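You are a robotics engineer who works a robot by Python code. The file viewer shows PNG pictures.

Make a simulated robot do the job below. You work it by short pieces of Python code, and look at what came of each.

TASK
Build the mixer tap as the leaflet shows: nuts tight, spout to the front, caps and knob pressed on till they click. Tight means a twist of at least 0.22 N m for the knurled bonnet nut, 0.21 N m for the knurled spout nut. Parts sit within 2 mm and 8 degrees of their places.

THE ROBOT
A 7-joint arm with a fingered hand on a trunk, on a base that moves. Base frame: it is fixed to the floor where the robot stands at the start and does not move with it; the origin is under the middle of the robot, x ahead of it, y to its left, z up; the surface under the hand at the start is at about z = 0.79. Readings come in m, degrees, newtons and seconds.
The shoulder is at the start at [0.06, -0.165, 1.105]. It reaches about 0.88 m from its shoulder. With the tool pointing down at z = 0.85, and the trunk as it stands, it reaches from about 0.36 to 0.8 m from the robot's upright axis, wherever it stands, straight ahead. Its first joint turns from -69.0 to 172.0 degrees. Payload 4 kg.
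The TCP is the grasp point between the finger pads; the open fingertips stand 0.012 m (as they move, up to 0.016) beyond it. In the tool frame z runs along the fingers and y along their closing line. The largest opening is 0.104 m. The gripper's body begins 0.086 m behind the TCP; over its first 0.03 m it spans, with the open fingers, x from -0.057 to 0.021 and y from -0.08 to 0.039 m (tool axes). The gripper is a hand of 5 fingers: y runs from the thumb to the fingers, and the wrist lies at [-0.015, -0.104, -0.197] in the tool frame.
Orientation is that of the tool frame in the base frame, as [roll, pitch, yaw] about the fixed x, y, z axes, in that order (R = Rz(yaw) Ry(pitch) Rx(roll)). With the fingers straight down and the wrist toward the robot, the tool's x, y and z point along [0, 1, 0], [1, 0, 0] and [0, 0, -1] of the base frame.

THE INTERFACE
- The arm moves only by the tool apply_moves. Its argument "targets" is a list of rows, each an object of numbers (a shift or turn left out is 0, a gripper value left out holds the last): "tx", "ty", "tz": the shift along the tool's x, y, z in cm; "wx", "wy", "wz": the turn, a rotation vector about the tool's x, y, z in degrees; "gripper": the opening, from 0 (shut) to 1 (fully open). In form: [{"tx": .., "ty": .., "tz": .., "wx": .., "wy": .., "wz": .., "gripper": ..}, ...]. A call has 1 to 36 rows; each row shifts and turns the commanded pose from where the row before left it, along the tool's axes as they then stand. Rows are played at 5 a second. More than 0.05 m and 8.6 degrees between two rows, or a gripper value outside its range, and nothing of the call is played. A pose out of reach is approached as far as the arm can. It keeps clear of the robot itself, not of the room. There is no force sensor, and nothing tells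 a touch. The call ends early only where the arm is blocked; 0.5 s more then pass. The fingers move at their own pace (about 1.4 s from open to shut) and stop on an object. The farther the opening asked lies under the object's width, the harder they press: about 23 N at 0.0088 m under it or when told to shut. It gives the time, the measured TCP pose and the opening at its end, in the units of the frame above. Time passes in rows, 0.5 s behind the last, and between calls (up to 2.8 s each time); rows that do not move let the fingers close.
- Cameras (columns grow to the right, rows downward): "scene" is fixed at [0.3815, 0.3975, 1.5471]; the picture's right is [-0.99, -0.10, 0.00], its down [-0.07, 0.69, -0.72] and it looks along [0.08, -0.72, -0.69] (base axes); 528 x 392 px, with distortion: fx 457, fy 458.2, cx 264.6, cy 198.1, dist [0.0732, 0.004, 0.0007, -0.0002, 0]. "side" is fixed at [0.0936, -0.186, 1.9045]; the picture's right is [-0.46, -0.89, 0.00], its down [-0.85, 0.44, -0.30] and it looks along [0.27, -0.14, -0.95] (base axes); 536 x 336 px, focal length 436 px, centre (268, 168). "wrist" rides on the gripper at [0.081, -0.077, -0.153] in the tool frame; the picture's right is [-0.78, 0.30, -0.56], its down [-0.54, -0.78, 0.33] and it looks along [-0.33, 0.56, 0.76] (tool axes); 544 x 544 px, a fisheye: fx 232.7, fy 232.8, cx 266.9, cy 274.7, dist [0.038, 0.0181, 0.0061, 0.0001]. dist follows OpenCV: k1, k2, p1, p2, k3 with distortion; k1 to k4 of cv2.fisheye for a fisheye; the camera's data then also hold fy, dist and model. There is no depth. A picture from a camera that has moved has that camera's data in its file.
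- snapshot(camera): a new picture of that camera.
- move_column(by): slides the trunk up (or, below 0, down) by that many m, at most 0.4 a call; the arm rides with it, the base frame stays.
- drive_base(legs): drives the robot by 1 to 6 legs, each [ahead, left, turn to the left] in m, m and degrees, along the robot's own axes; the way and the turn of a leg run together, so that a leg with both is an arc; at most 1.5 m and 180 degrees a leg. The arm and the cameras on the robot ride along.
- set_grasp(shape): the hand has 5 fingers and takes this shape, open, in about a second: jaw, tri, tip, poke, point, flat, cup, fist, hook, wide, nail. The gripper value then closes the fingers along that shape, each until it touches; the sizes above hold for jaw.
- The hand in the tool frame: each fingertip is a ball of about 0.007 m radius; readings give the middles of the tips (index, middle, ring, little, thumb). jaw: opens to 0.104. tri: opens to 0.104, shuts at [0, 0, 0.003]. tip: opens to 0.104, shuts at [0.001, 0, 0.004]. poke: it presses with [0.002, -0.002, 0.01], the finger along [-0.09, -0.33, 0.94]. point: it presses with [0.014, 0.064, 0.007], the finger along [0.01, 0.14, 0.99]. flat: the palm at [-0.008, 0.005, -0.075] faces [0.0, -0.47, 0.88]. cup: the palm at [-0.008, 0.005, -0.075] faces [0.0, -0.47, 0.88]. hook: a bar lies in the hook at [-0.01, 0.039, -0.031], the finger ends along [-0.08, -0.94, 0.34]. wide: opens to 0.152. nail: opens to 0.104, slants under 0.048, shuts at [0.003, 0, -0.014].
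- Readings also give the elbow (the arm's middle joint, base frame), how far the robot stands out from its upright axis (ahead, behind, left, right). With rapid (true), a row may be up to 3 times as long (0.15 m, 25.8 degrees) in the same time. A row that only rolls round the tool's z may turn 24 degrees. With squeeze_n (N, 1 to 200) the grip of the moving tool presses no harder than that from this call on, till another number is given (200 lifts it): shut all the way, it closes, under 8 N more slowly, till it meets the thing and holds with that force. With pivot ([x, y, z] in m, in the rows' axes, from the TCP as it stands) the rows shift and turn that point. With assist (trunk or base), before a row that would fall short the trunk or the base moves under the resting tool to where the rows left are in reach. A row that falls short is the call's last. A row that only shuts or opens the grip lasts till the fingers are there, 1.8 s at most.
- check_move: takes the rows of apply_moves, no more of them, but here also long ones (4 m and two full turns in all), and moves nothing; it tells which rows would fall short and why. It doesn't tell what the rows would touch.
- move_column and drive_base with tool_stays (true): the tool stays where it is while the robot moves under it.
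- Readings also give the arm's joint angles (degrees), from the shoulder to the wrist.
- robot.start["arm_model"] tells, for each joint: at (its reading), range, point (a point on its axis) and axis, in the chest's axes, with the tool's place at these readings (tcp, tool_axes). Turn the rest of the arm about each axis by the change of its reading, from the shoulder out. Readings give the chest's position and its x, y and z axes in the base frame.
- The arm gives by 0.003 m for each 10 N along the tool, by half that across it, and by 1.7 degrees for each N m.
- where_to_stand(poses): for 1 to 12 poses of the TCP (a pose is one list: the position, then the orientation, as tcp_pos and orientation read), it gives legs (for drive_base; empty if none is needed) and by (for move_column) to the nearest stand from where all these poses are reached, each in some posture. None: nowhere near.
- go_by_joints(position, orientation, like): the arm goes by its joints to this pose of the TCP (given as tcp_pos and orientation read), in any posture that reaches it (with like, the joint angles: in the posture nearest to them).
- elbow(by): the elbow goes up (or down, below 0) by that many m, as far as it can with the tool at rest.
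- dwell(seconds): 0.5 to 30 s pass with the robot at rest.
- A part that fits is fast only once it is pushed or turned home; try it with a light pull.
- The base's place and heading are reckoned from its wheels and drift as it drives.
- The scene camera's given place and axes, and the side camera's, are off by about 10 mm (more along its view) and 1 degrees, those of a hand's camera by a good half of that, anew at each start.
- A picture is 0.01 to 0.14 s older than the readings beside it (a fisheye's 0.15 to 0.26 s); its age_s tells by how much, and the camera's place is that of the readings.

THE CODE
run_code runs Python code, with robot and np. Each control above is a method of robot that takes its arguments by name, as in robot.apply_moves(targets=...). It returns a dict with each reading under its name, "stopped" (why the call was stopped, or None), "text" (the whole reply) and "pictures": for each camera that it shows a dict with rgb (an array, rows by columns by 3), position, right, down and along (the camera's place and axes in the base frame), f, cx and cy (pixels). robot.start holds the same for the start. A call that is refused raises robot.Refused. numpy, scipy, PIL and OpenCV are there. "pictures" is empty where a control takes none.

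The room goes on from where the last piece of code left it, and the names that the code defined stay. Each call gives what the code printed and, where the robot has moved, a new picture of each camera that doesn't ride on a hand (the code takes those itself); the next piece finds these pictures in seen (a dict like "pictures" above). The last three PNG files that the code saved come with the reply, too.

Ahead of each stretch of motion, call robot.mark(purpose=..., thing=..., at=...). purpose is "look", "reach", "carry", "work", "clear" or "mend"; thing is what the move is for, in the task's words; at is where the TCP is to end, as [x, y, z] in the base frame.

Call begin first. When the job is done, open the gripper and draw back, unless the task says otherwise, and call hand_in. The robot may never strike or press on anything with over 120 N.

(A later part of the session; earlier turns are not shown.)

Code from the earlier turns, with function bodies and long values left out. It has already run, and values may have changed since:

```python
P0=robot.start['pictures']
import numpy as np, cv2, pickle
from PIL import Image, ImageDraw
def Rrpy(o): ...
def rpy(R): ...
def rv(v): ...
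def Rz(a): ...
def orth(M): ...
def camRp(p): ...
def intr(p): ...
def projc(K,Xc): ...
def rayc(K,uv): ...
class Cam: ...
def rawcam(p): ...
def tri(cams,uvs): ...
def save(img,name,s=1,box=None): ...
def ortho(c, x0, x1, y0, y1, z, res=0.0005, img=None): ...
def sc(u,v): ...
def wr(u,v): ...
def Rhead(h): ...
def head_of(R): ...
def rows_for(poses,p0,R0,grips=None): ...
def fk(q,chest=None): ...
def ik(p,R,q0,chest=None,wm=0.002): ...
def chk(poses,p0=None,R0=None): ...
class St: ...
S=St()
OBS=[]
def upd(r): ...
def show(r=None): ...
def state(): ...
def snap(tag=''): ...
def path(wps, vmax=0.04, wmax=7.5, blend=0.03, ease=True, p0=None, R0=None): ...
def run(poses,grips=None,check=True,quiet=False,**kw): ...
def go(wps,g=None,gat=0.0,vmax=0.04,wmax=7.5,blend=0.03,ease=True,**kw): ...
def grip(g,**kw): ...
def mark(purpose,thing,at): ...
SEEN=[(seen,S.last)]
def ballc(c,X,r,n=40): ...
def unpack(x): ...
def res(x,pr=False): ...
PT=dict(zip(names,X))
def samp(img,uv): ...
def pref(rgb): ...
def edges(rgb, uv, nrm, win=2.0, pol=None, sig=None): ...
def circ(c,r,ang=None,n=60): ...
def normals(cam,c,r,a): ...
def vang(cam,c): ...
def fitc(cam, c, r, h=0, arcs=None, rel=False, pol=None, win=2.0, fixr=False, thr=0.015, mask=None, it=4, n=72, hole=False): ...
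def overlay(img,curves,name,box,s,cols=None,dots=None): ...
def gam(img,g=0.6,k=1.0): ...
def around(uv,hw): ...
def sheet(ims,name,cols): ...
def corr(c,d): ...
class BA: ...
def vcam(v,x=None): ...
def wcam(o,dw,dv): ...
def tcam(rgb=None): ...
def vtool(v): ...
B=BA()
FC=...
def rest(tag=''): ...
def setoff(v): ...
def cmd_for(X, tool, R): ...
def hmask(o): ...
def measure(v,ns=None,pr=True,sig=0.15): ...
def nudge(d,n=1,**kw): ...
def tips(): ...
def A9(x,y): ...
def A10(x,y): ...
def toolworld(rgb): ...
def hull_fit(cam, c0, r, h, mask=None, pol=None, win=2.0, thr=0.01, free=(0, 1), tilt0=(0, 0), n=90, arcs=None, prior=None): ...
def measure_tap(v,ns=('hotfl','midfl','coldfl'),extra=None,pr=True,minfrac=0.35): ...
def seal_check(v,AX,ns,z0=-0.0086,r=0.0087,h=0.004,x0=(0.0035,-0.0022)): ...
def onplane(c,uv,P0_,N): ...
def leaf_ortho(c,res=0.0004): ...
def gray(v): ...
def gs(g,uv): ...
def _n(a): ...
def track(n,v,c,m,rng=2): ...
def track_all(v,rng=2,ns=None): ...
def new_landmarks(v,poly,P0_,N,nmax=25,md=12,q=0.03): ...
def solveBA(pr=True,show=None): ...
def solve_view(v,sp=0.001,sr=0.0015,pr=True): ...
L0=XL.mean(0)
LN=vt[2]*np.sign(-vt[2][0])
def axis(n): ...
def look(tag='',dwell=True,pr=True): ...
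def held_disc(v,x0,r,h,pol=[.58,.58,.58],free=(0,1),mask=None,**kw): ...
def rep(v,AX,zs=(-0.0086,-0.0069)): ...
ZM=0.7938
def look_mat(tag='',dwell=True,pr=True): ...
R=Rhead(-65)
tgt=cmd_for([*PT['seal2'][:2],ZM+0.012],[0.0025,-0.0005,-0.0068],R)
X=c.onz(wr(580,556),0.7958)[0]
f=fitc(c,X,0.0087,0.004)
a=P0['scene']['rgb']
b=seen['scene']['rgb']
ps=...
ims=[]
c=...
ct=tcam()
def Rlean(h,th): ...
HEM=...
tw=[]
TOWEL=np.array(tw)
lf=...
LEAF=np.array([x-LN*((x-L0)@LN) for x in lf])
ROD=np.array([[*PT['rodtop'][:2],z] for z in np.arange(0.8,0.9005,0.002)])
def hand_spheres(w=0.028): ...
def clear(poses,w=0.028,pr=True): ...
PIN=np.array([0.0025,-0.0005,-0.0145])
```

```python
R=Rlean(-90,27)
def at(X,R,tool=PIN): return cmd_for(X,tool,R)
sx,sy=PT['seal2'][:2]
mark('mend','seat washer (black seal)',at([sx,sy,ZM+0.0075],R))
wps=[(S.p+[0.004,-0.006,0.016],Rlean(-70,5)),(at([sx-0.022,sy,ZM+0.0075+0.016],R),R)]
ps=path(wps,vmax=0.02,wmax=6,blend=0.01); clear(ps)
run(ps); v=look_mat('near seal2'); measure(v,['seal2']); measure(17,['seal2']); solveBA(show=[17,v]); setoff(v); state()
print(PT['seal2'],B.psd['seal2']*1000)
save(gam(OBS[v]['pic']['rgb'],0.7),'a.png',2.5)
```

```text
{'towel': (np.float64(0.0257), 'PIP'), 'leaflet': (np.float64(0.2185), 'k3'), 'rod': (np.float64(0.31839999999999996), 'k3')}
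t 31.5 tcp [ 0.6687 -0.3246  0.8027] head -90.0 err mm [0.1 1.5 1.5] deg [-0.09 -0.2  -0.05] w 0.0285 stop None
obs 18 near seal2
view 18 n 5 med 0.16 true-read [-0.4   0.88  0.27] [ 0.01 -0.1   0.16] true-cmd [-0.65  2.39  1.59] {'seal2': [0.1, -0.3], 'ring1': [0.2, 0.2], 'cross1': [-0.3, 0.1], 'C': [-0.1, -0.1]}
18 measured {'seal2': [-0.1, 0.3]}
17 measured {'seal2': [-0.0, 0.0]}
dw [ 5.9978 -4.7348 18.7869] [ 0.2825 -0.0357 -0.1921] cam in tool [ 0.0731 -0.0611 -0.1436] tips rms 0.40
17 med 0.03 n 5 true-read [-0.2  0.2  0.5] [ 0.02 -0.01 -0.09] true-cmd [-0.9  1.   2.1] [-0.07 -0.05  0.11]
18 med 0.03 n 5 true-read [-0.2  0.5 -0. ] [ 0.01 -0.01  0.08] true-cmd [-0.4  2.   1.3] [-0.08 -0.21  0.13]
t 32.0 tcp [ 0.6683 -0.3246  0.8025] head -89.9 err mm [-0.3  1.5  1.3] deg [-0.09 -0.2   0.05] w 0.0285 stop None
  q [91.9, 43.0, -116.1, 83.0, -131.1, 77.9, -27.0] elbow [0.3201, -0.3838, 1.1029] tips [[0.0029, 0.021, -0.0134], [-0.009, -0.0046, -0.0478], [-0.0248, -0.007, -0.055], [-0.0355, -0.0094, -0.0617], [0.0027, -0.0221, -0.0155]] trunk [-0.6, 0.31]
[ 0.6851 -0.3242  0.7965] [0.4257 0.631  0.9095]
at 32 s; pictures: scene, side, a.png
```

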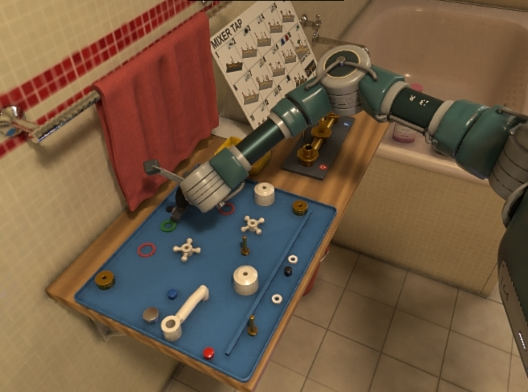

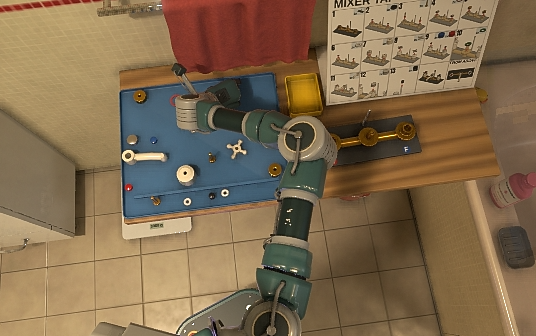

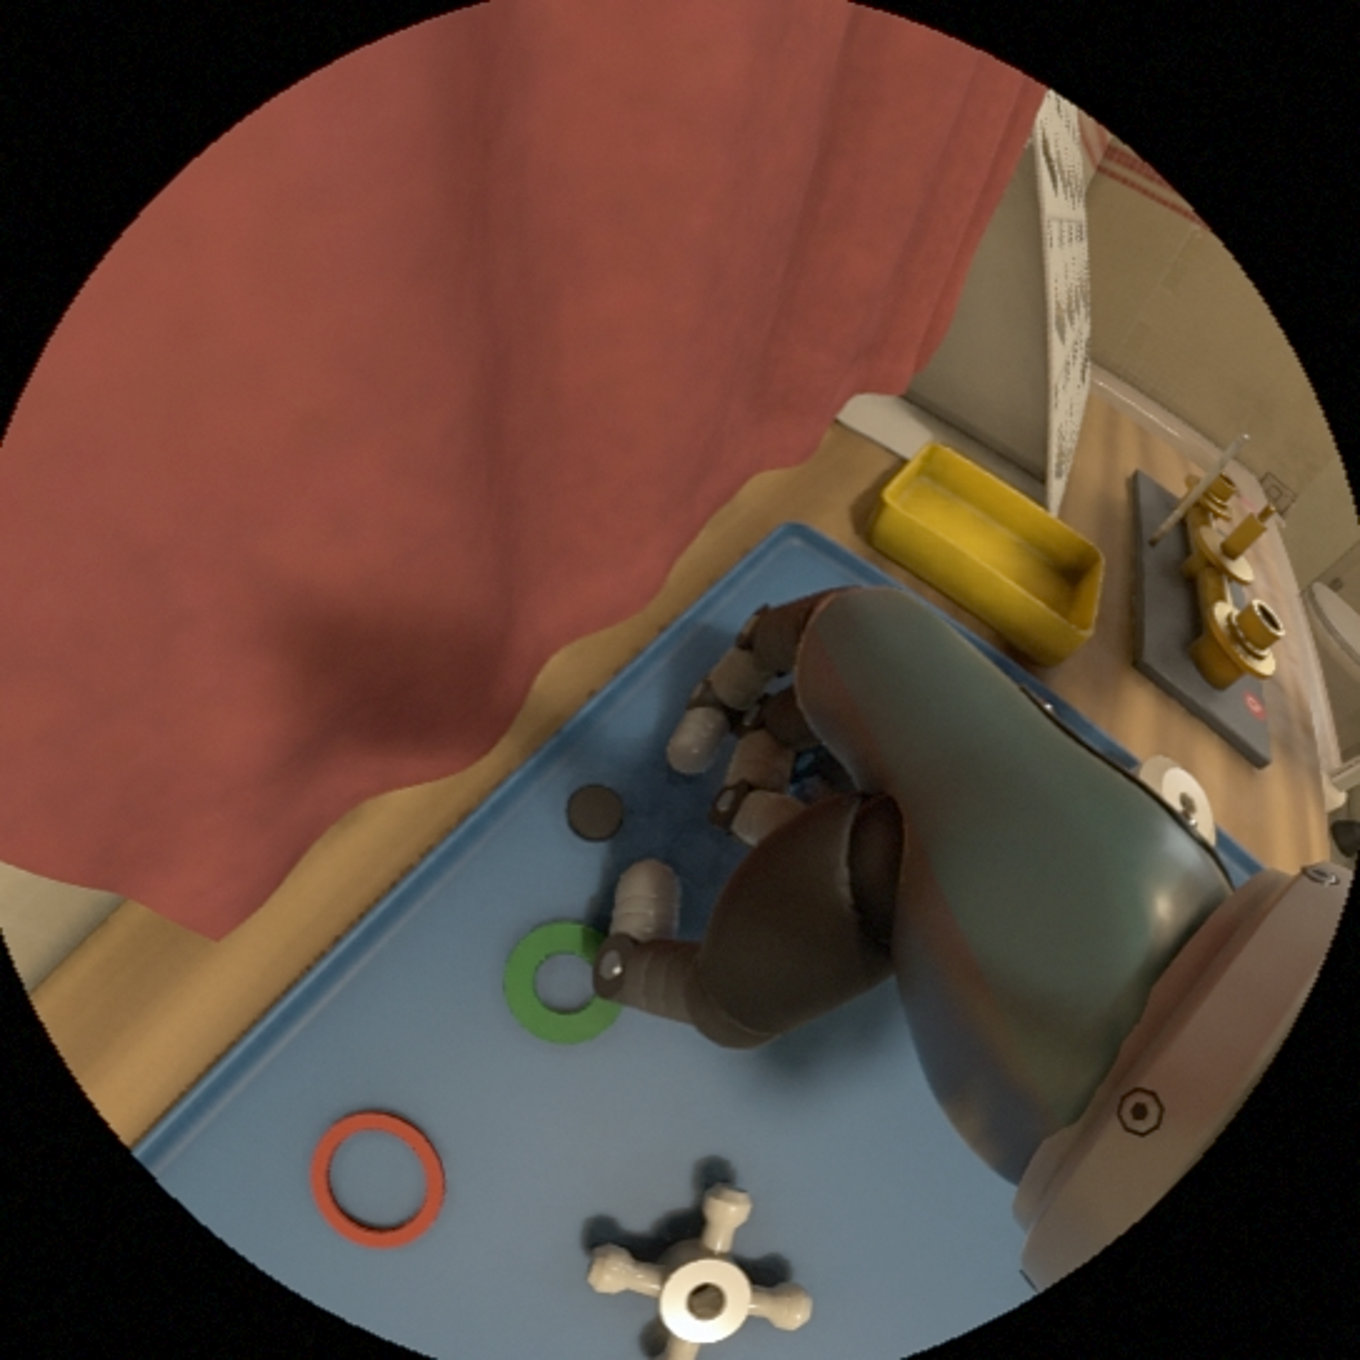

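```python
ZM=0.7943; sx,sy=PT['seal2'][:2]; PIN=np.array([0.003,-0.0006,-0.0145])
ps=path([(at([sx-0.001,sy,ZM+0.0075+0.009],R),R),(at([sx,sy,ZM+0.0075-0.0008],R),R)],vmax=0.012,blend=0.004); clear(ps)
run(ps); v=look_mat('seal2 touch'); state()
p,Rv=vtool(v); print('pinch-seal mm',(p+Rv@PIN-[sx,sy,ZM])*1000)
c=tcam(); overlay(gam(OBS[v]['pic']['rgb'],0.5),[ballc(c,t,r) for t,r in zip(OBS[v]['tips'][[0,4]],(0.0075,0.009))],'a.png',(200,260,330,400),8);
```

```text
{'towel': (np.float64(0.0085), 'k1'), 'leaflet': (np.float64(0.2195), 'k3'), 'rod': (np.float64(0.32189999999999996), 'k3')}
t 33.3 tcp [ 0.688  -0.3258  0.7889] head -90.0 err mm [-1.9  0.9  3.2] deg [-0.  -0.2 -0. ] w 0.0285 stop None
obs 19 seal2 touch
view 19 n 3 med 0.02 true-read [0.17 0.33 0.79] [ 0.03 -0.02 -0.  ] true-cmd [-1.67  1.21  3.91] {'ring1': [-0.0, 0.0], 'shroud2': [0.1, -0.0], 'C': [-0.1, 0.0]}
t 33.8 tcp [ 0.6881 -0.3258  0.7888] head -89.9 err mm [-1.8  0.9  3.1] deg [ 0.18 -0.2   0.09] w 0.0285 stop None
  q [89.6, 39.8, -115.5, 76.0, -130.5, 74.8, -29.0] elbow [0.3317, -0.3708, 1.0945] tips [[0.0029, 0.021, -0.0134], [-0.009, -0.0046, -0.0478], [-0.0248, -0.007, -0.055], [-0.0355, -0.0094, -0.0617], [0.0027, -0.0221, -0.0155]] trunk [-0.6, 0.31]
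pinch-seal mm [-0.7955 -0.7729  9.5573]
at 34 s; pictures: scene, side, a.png
```

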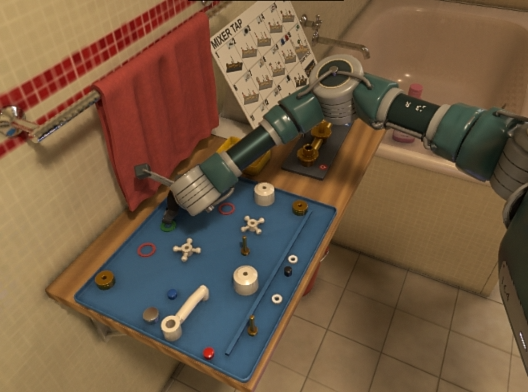

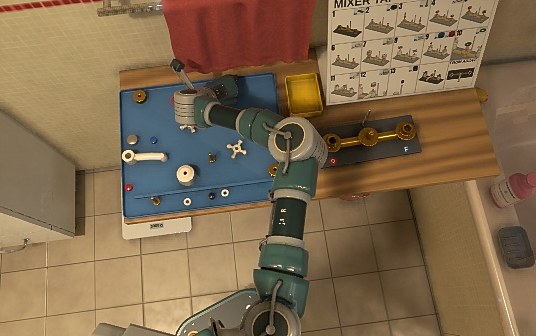

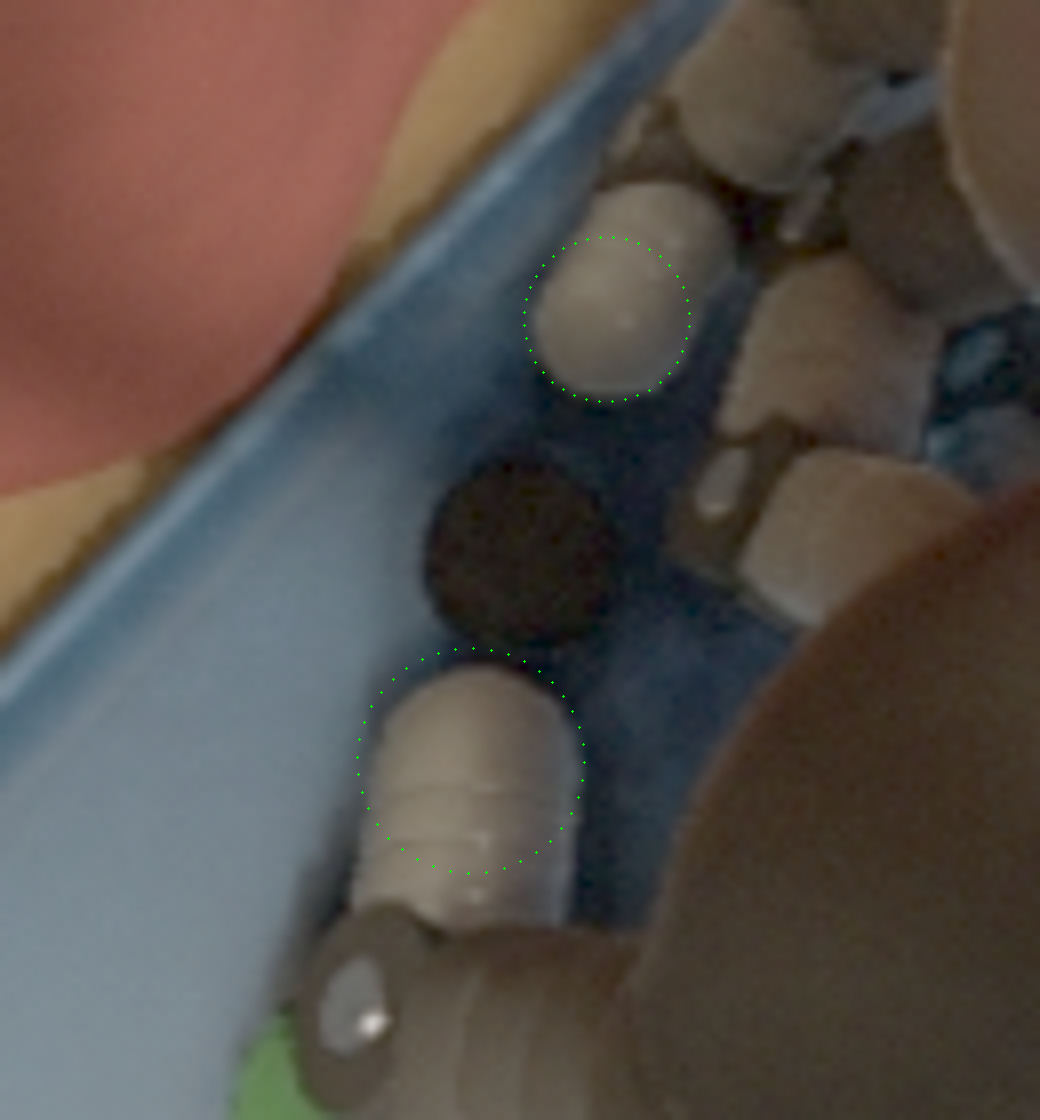

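```python
nudge([0.6,0.5,-1.8],1); v=look_mat('seal2 touch2'); measure(v,['seal2']); solve_view(v)
p,Rv=vtool(v); print('pinch-seal mm',(p+Rv@PIN-[sx,sy,ZM])*1000); state()
```

```text
t 34.1 tcp [ 0.6879 -0.3257  0.7885] head -90.0 err mm [-2.6  0.5  4.6] deg [ 0.09 -0.4   0.05] w 0.0285 stop None
obs 20 seal2 touch2
view 20 n 3 med 0.02 true-read [0.1  0.34 0.77] [ 0.01  0.   -0.1 ] true-cmd [-2.54  0.73  5.38] {'ring1': [-0.0, -0.0], 'shroud2': [0.0, -0.0], 'C': [0.0, 0.1]}
20 measured {}
view 20 n 3 med 0.02 true-read [0.1  0.34 0.77] [ 0.01  0.   -0.1 ] true-cmd [-2.54  0.73  5.38] {'ring1': [-0.0, -0.0], 'shroud2': [0.0, -0.0], 'C': [0.0, 0.1]}
pinch-seal mm [-1.0833 -0.7934  9.2297]
t 34.6 tcp [ 0.6879 -0.3258  0.7885] head -89.8 err mm [-2.6  0.4  4.6] deg [ 0.36 -0.3   0.18] w 0.0285 stop None
  q [89.5, 39.9, -115.5, 75.9, -130.5, 74.6, -29.0] elbow [0.3338, -0.3664, 1.0923] tips [[0.0029, 0.021, -0.0134], [-0.009, -0.0046, -0.0478], [-0.0248, -0.007, -0.055], [-0.0355, -0.0094, -0.0617], [0.0027, -0.0221, -0.0155]] trunk [-0.6, 0.31]
at 35 s; pictures: scene, side
```

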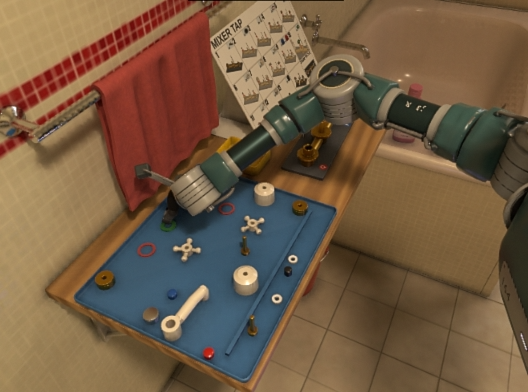

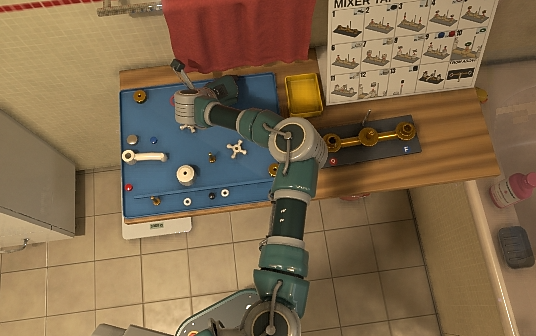

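```python
p1=S.p+[0,0,0.0022]
run([(p1,R),(p1,R),(p1,R),(p1,R),(p1,R)],[None,0.0,None,None,None],squeeze_n=5); print(tips())
o=snap('seal2 gripped')
mark('carry','seat washer (black seal)',[0.322,-0.705,0.845])
run([(p1+[0,0,0.005],R),(p1+[-0.002,0,0.012],R),(p1+[-0.010,0,0.018],R),(p1+[-0.018,0,0.022],R)])
o2=rest('seal2 lifted'); state()
c=tcam()
ims=[overlay(gam(k['pic']['rgb'],0.5),[ballc(c,t,r) for t,r in zip(k['tips'][[0,4]],(0.0075,0.009))],None,(220,270,310,400),8) for k in (o,o2)]
sheet(ims,'a.png',2)
```

```text
t 36.7 tcp [ 0.6897 -0.3246  0.7891] head -89.9 err mm [-0.8  1.6  3. ] deg [-0.09 -0.2   0.05] w 0.0115 stop None
[[  3.2  12.5 -12.7]
 [  4.7 -16.8 -15. ]]
obs 21 seal2 gripped
t 37.9 tcp [ 0.6711 -0.3258  0.811 ] head -89.9 err mm [-1.4  0.4  2.9] deg [-0.18 -0.2   0.11] w 0.0121 stop None
obs 22 seal2 lifted
t 38.4 tcp [ 0.6714 -0.3255  0.8108] head -89.9 err mm [-1.1  0.7  2.7] deg [-0.09 -0.2   0.05] w 0.0121 stop None
  q [92.4, 43.0, -115.4, 82.6, -130.8, 78.3, -28.2] elbow [0.3189, -0.3847, 1.1045] tips [[0.0043, 0.0116, -0.0135], [-0.0087, -0.0033, -0.0545], [-0.025, -0.0057, -0.0614], [-0.0358, -0.0071, -0.067], [0.0032, -0.0158, -0.0145]] trunk [-0.6, 0.31]
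at 38 s; pictures: scene, side, a.png
```

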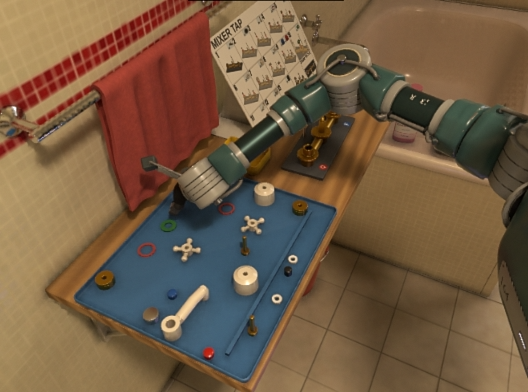

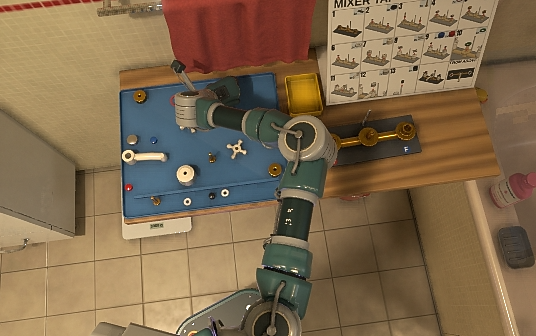

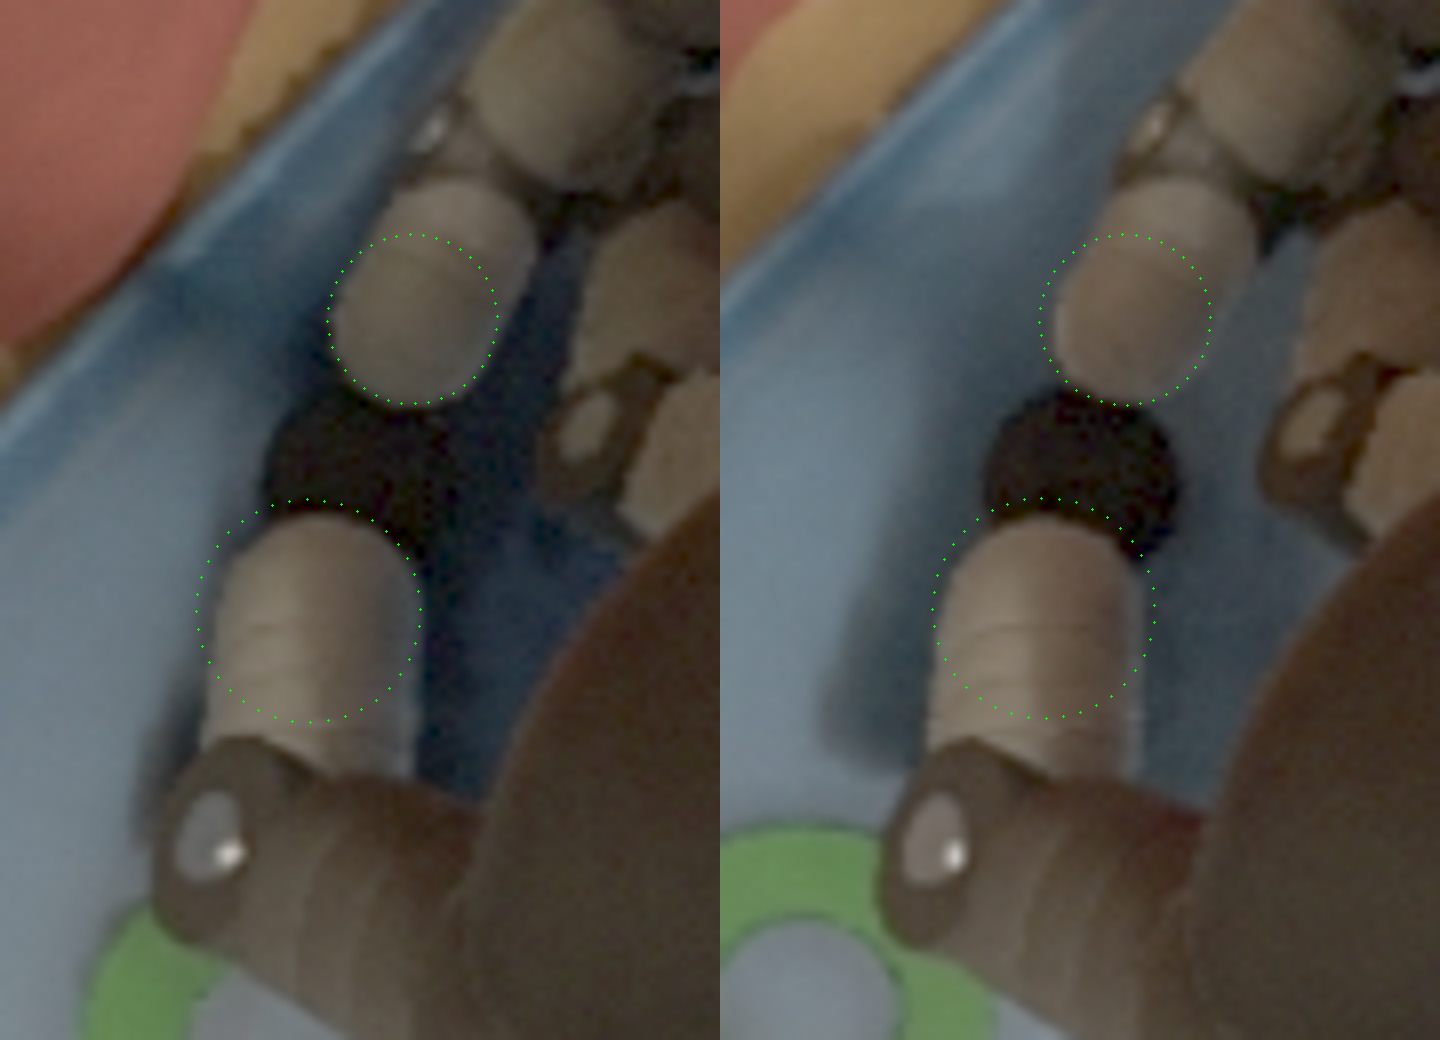

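```python
v=22; measure(v,['ring1','shroud2','C','green'],pr=False); solve_view(v)
def held_w(v,X0,r,h,free=(0,1),pol=[.58,.58,.58],mask=None,**kw):
    # fit in world axes; X0 in the tool frame
    p,Rv=vtool(v); f=hull_fit(vcam(v),p+Rv@np.asarray(X0),r,h,mask=hmask(OBS[v]) if mask is None else mask,pol=pol,free=free,**kw); f['w']=f['c']; f['t']=Rv.T@(f['c']-p); return f
X0=np.array([0.0037,-0.002,-0.014])+R.T@[0,0,-0.007]
ims=[]
for free,t0 in [((0,1),(0,0)),((0,1,3,4),(0,0)),((0,1),(0,-47)),((0,1,3,4),(0,-47))]:
    f=held_w(v,X0,0.0087,0.004,free=free,tilt0=t0); print(free,f['t']*1000,f['tilt'],f['rms'],f['n'])
    ims.append(overlay(gam(OBS[v]['pic']['rgb'],0.5),[f['curve']],None,(245,308,285,348),12,dots=f['E']))
sheet(ims,'a.png',2)
```

```text
view 22 n 2 med 0.01 true-read [-0.25  0.18 -0.44] [ 0.01 -0.01 -0.  ] true-cmd [-1.39  0.87  2.28] {'ring1': [0.0, 0.0], 'C': [-0.0, 0.0]}
(0, 1) [ 0.1628 -1.6932 -7.9472] [0. 0.] 0.23273349789489317 42
(0, 1, 3, 4) [ 0.1694 -1.7794 -7.944 ] [-9.3778  3.2791] 0.23952761138918346 43
(0, 1) [-0.0409 -1.1626 -8.0511] [  0.    -26.929] 0.28668795988273077 44
(0, 1, 3, 4) [ 0.12   -1.6839 -7.9692] [-12.8187 -23.1928] 0.1835513234441552 45
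at 38 s; pictures: a.png
```

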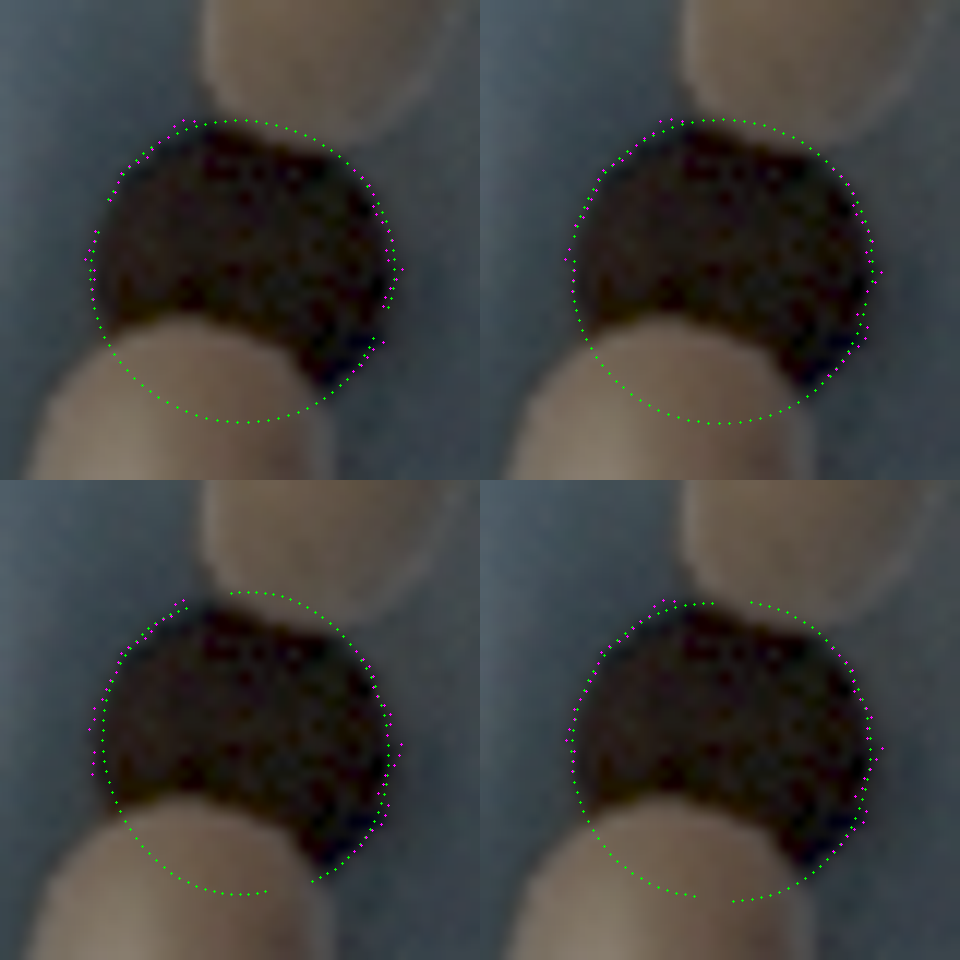

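```python
R=Rlean(-100,27); held=np.array([0.00016,-0.0017,-0.0079]); S.off=np.array([-0.0008,0.0003,0.001])
COLD=np.array([0.3219,-0.7048])
w1=at([0.33,-0.625,0.915],R,held)
ps=path([(S.p+[-0.05,-0.015,0.05],Rlean(-92,27)),(at([0.42,-0.47,0.92],R,held),R),(w1,R)],blend=0.05,vmax=0.035); clear(ps,0.012)
run(ps); v=look('way to cold'); o=OBS[v]
save(gam(o['pic']['rgb'],0.7),'a.png',2.5)
ims=[]
for free,t0 in [((0,1),(0,0)),((0,1,3,4),(0,0)),((0,1,3,4),(8,-40))]:
    f=held_w(v,held,0.0087,0.004,free=free,tilt0=t0); print(free,f['t']*1000,f['tilt'],f['rms'],f['n'])
    ims.append(overlay(gam(OBS[v]['pic']['rgb'],0.5),[f['curve']],None,(245,308,285,348),12,dots=f['E']))
sheet(ims,'b.png',3); state()
```

```text
{'towel': (np.float64(0.0263), 'PIP'), 'leaflet': (np.float64(0.1387), 'PIP'), 'rod': (np.float64(0.047799999999999995), 'tipI')}
t 42.2 tcp [ 0.3346 -0.629   0.9099] head -100.2 err mm [ 0.7 -1.4  3. ] deg [ 0.03 -0.31 -0.15] w 0.0114 stop None
obs 23 way to cold
view 23 n 32 med 0.10 true-read [-1.03  0.09 -1.03] [-0.02 -0.07 -0.12] true-cmd [-0.35 -1.13  1.77] {}
(0, 1) [-0.1544 -1.7001 -8.0628] [0. 0.] 0.08654114093965834 39
(0, 1, 3, 4) [-0.1317 -1.4104 -8.0515] [13.434   1.0751] 0.06968776034083249 40
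(0, 1, 3, 4) [-0.172  -1.4037 -8.0724] [-11.6999 -18.324 ] 0.13064520389434583 42
t 42.7 tcp [ 0.3346 -0.6288  0.9097] head -100.2 err mm [ 0.7 -1.2  2.8] deg [ 0.03 -0.31 -0.15] w 0.0114 stop None
  q [112.0, 117.6, -107.6, 115.0, -139.9, 78.9, -70.0] elbow [-0.0701, -0.474, 1.0454] tips [[0.0032, 0.0119, -0.0121], [-0.0087, -0.0033, -0.0545], [-0.0252, -0.0051, -0.0604], [-0.0375, -0.0061, -0.0671], [0.0029, -0.0159, -0.0145]] trunk [-0.6, 0.31]
at 43 s; pictures: scene, side, a.png, b.png
```

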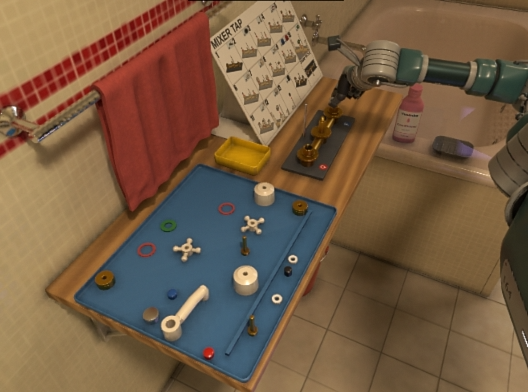

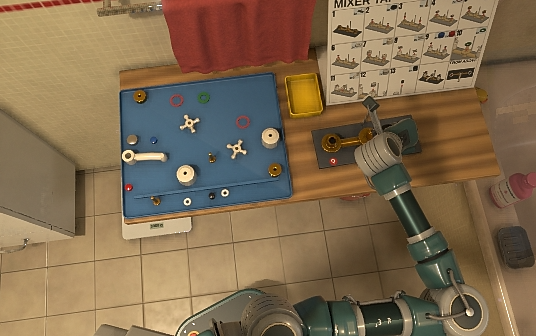

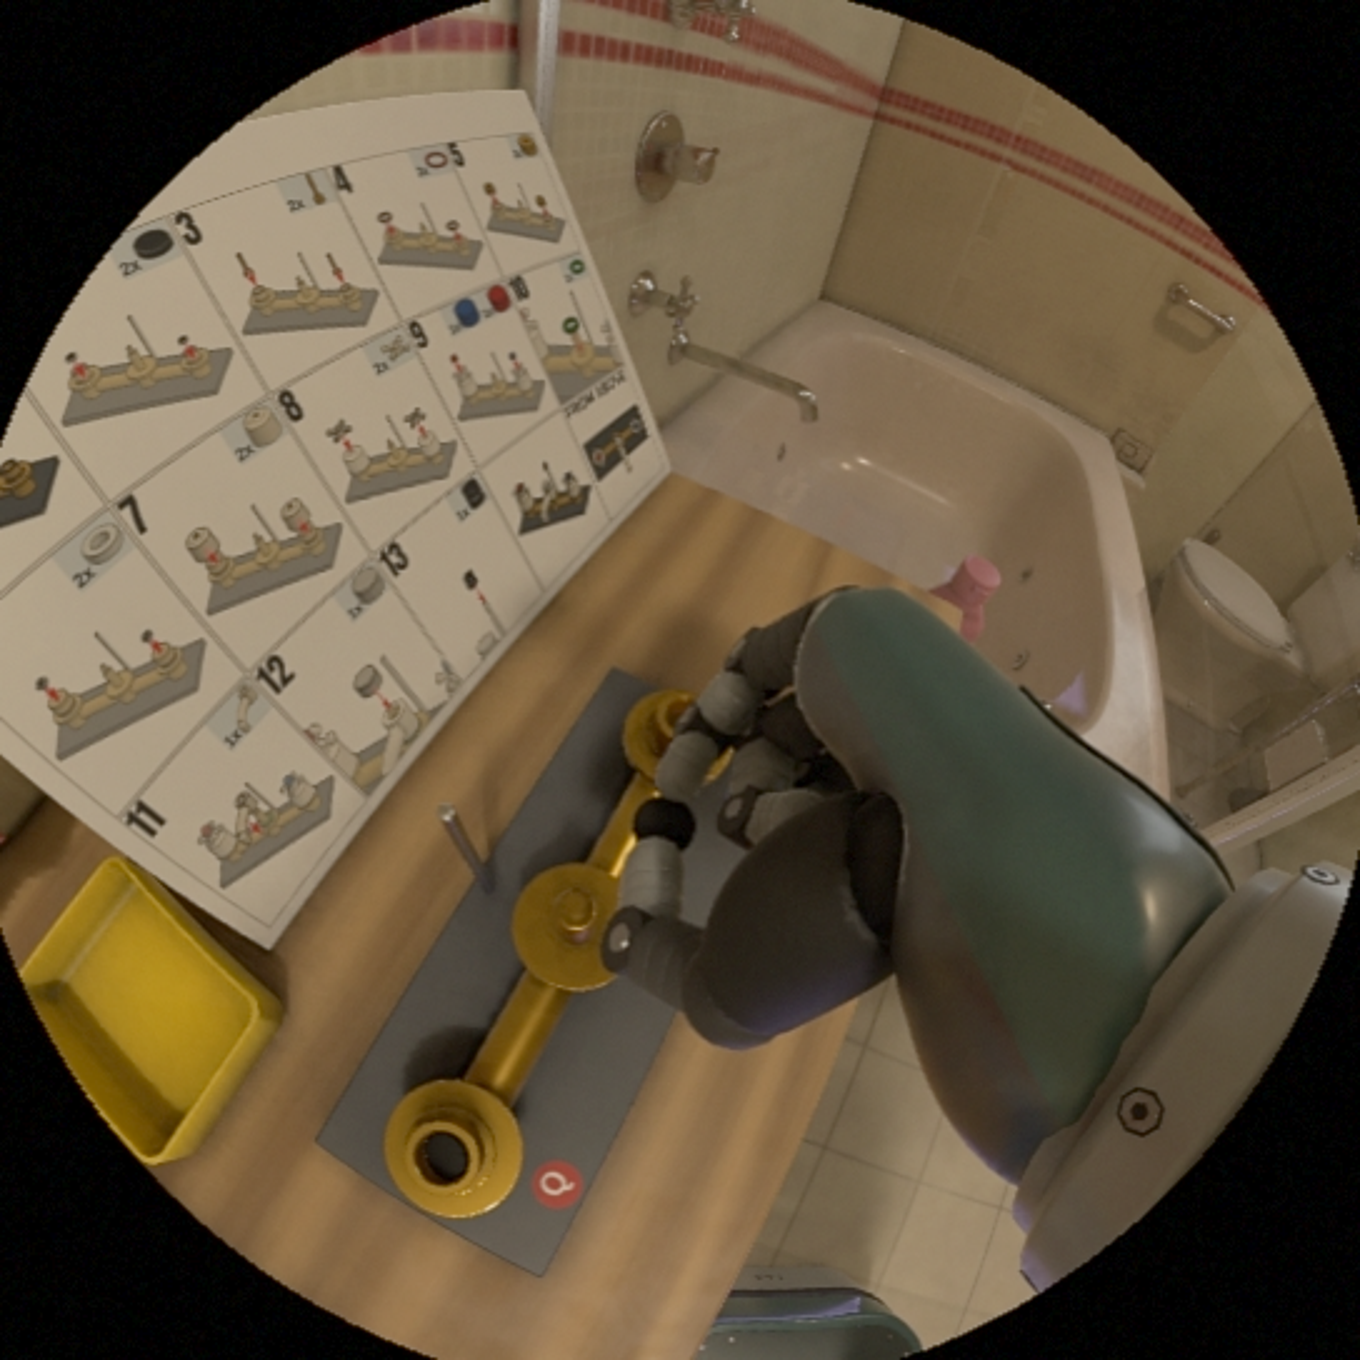

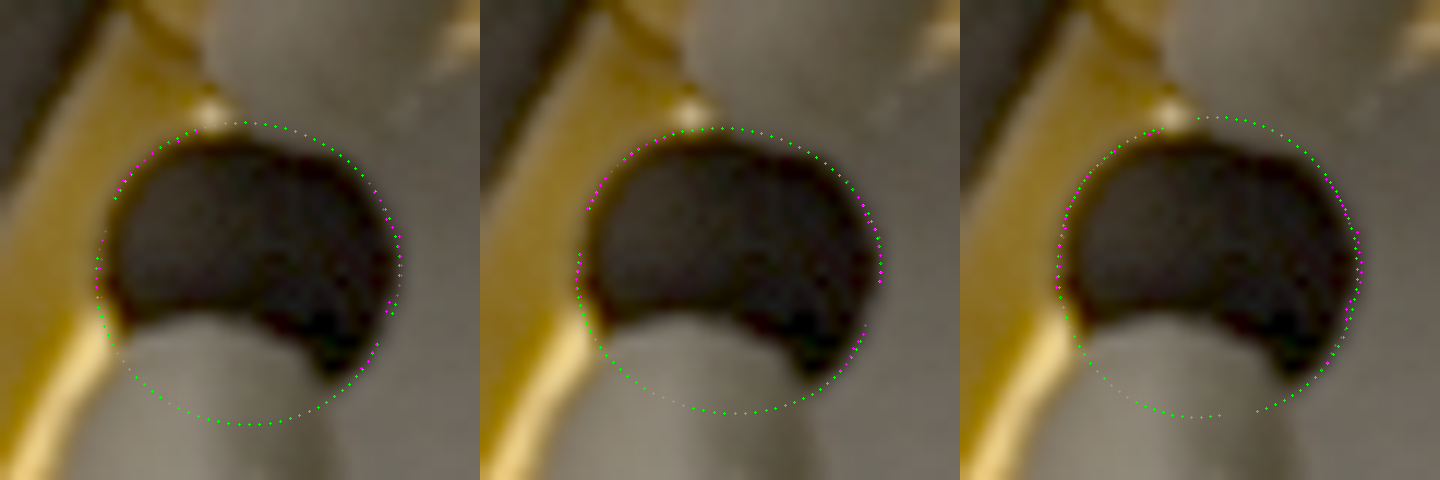

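```python
v=23; c=vcam(v)
FC['C']=(0.0097,0,[-0.9,0.3,0.3])
ex=np.zeros((544,544),np.uint8); cv2.fillPoly(ex,[np.round(f['curve']).astype(np.int32)],1); ex=cv2.dilate(ex,np.ones((5,5),np.uint8))>0
fs=measure_tap(v,('hotfl','midfl','coldfl','hot','C'),extra=ex)
B.M[v]['rodtop']=(*wr(447,810),0.4); B.M[v]['spig']=(*wr(574,906),0.5)
polyL=c.proj(np.array([PT['Lbl']+(PT['Ltl']-PT['Lbl'])*a+(PT['Lbr']-PT['Lbl'])*b for a,b in [(0.02,0.45),(0.4,.45),(0.55,0.2),(0.85,0.3),(0.85,0.97),(0.02,0.97)]]))
l3=new_landmarks(v,polyL,L0,LN,24,14)
for rep in range(2):
    print([(k,track_all(k,2)) for k in (9,10,11,14,16,23,2)])
    solveBA(rep==1,show=[9,10,16,18,23])
for n in ('hot','hotfl','midfl','spig','cold','coldfl','rodtop','C','F'): print(n,PT[n],B.psd[n]*1000)
Image.fromarray(gam(leaf_ortho(vcam(23),0.00028),0.8)).save('a.png')
sheet([overlay(gam(c.rgb,0.7),[x['curve'] for x in fs.values()],None,b,7) for b in [(145,420,245,500),(160,310,260,410),(235,255,315,335)]],'b.png',3)
```

```text
hotfl [ 0.38 -0.01] 1.00
midfl [-0.27  0.43] 0.60
coldfl [-0.13  1.38] 0.35
hot [0.03 0.31] 0.99
C [-0.9   0.08] 0.68
[(9, 45), (10, 14), (11, 41), (14, 41), (16, 46), (23, 32), (2, 33)]
[(9, 45), (10, 14), (11, 41), (14, 41), (16, 46), (23, 32), (2, 33)]
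dw [ 5.7967 -4.6942 18.5676] [ 0.3103  0.0369 -0.1856] cam in tool [ 0.0733 -0.0613 -0.1437] tips rms 0.45
9 med 0.03 n 57 true-read [-0.1  0.1  0.3] [-0.01  0.06 -0.  ] true-cmd [-1.6  1.1  0.5] [-0.17 -0.09 -0.  ]
10 med 0.02 n 54 true-read [ 0.7 -0.6  0.6] [ 0.01  0.04 -0.01] true-cmd [ 0.3 -1.4  0.8] [-0.16 -0.11 -0.01]
16 med 0.02 n 46 true-read [0.3 0.6 0.6] [ 0.01  0.02 -0.01] true-cmd [-1.1  0.4  0.9] [-0.15 -0.13 -0.01]
18 med 0.03 n 5 true-read [-0.1  0.3 -0.1] [ 0.01 -0.01  0.1 ] true-cmd [-0.4  1.8  1.2] [-0.08 -0.21  0.15]
23 med 0.03 n 62 true-read [-0.7 -0.1 -0.7] [ 0.05 -0.01 -0.05] true-cmd [ 0.  -1.3  2.1] [ 0.09 -0.32 -0.21]
hot [ 0.3828 -0.5138  0.8492] [0.3257 0.3342 0.5029]
hotfl [ 0.3828 -0.5138  0.8312] [0.3299 0.3162 0.5281]
midfl [ 0.3525 -0.6093  0.8312] [0.4049 0.406  0.5749]
spig [ 0.3529 -0.6083  0.8759] [0.5245 0.5996 0.8315]
cold [ 0.3217 -0.7044  0.8491] [0.8201 1.1888 0.8991]
coldfl [ 0.3223 -0.7065  0.8305] [0.854  1.3446 1.1642]
rodtop [ 0.3957 -0.6238  0.9001] [0.4199 0.5251 0.606 ]
C [ 0.3426 -0.5008  0.8016] [0.3542 0.3398 0.537 ]
F [ 0.2823 -0.6925  0.8018] [0.8405 1.791  1.3598]
at 43 s; pictures: a.png
```

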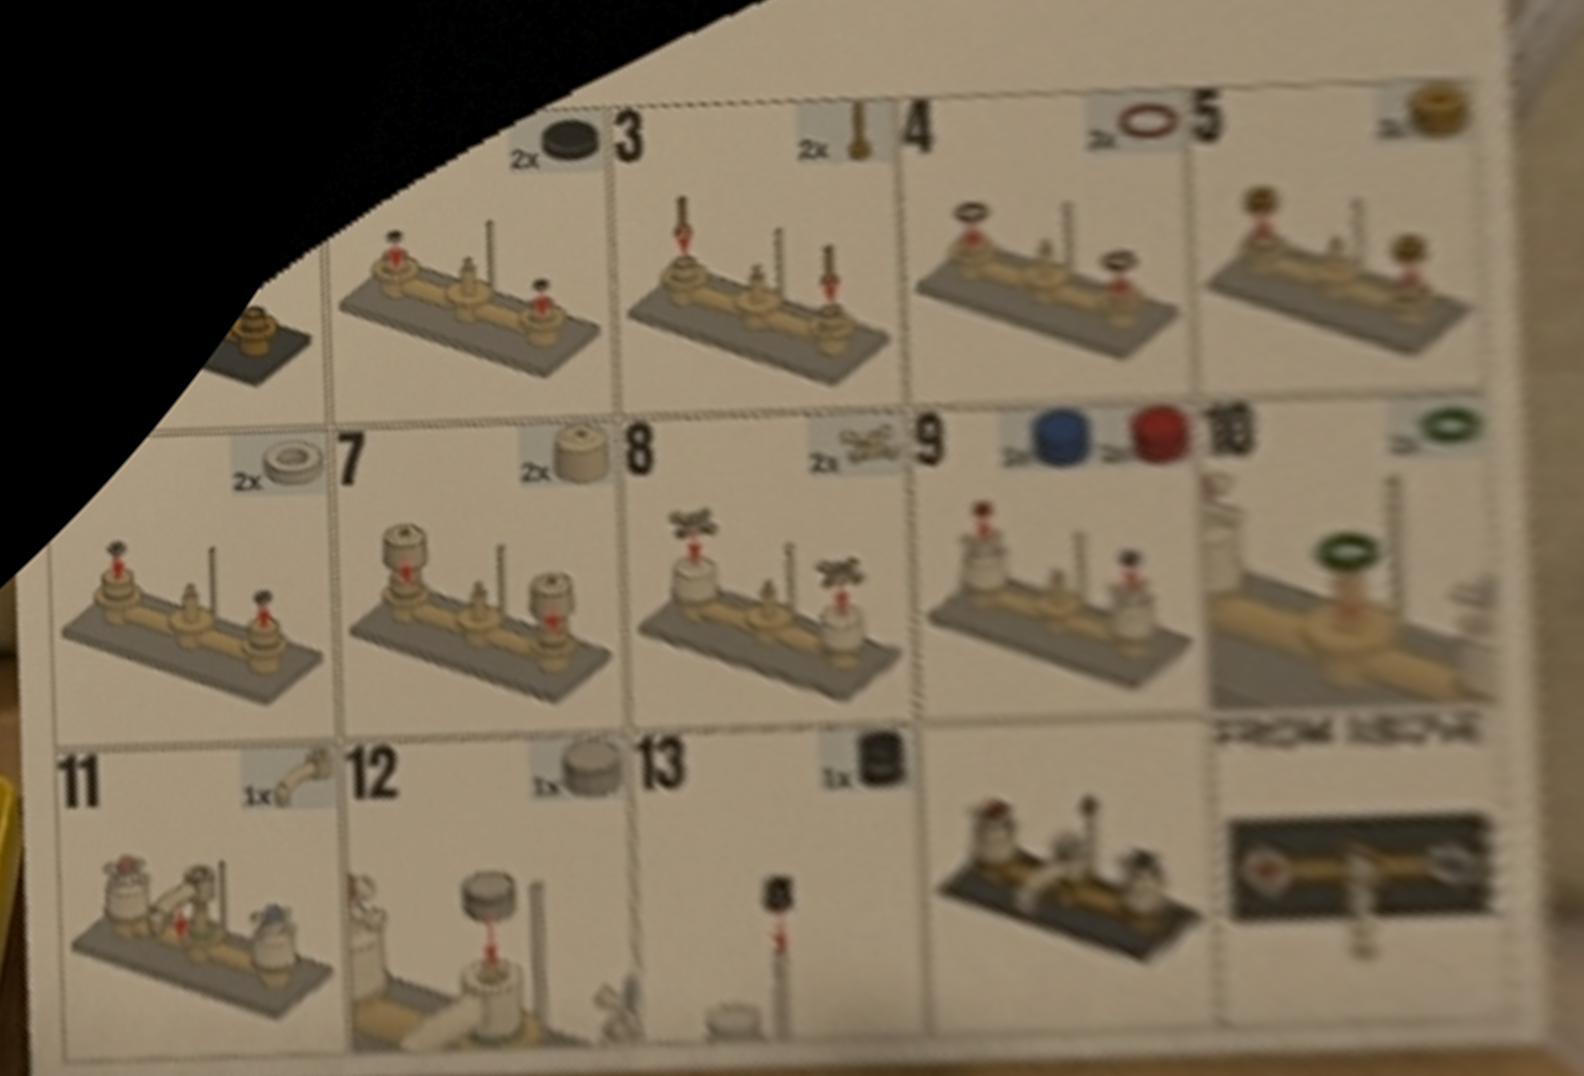

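```python
setoff(23); COLD=2*PT['midfl'][:2]-axis('hot'); ZB=0.8492; held=np.array([-0.0001,-0.0016,-0.0080]); print(COLD)
tgt=at([*COLD,ZB+0.008],R,held); mark('carry','seat washer (black seal)',tgt-[0,0,0.006])
ps=path([(tgt+[0,0.002,0.028],R),(tgt,R)],vmax=0.022,blend=0.02); clear(ps,0.012); run(ps)
v=look('seal over cold'); show()
f=held_w(v,held,0.0087,0.004); print(f['t']*1000,f['w'],(f['w'][:2]-COLD)*1000)
def maskof(curve,d=5):
    ex=np.zeros((544,544),np.uint8); cv2.fillPoly(ex,[np.round(curve).astype(np.int32)],1); return cv2.dilate(ex,np.ones((d,d),np.uint8))>0
PT['coldfl']=np.array([*COLD,0.8312])
fs=measure_tap(v,('hotfl','midfl','coldfl'),extra=maskof(f['curve']))
c=vcam(v); overlay(gam(c.rgb,0.55),[f['curve'],c.proj(circ([*COLD,ZB],0.0096)),c.proj(circ([*COLD,ZB],0.0125))]+[x['curve'] for x in fs.values()],'a.png',(210,270,320,380),11,cols=[(0,255,0),(255,0,0),(255,0,0)]+[(0,255,255)]*4);
```

```text
[ 0.3221 -0.7048]
{'towel': (np.float64(0.2377), 'cam'), 'leaflet': (np.float64(0.1261), 'tipI'), 'rod': (np.float64(0.0586), 'tipT')}
t 44.5 tcp [ 0.3242 -0.7066  0.8497] head -100.2 err mm [-1.3 -0.9  1.7] deg [-0.05 -0.3  -0.2 ] w 0.0132 stop None
obs 24 seal over cold
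view 24 n 36 med 0.11 true-read [ 0.02 -0.63  0.91] [ 0.06 -0.01 -0.04] true-cmd [-1.32 -1.49  2.88] {}
t 45.0 tcp [ 0.3242 -0.7066  0.85  ] head -100.2 err mm [-1.3 -0.9  2. ] deg [ 0.03 -0.31 -0.15] w 0.0132 stop None
[-0.0002 -1.7158 -7.9482] [ 0.3209 -0.7049  0.858 ] [-1.1867 -0.1273]
midfl [0.37 0.3 ] 0.97
coldfl [0.17 0.34] 0.40
at 45 s; pictures: scene, side, a.png
```

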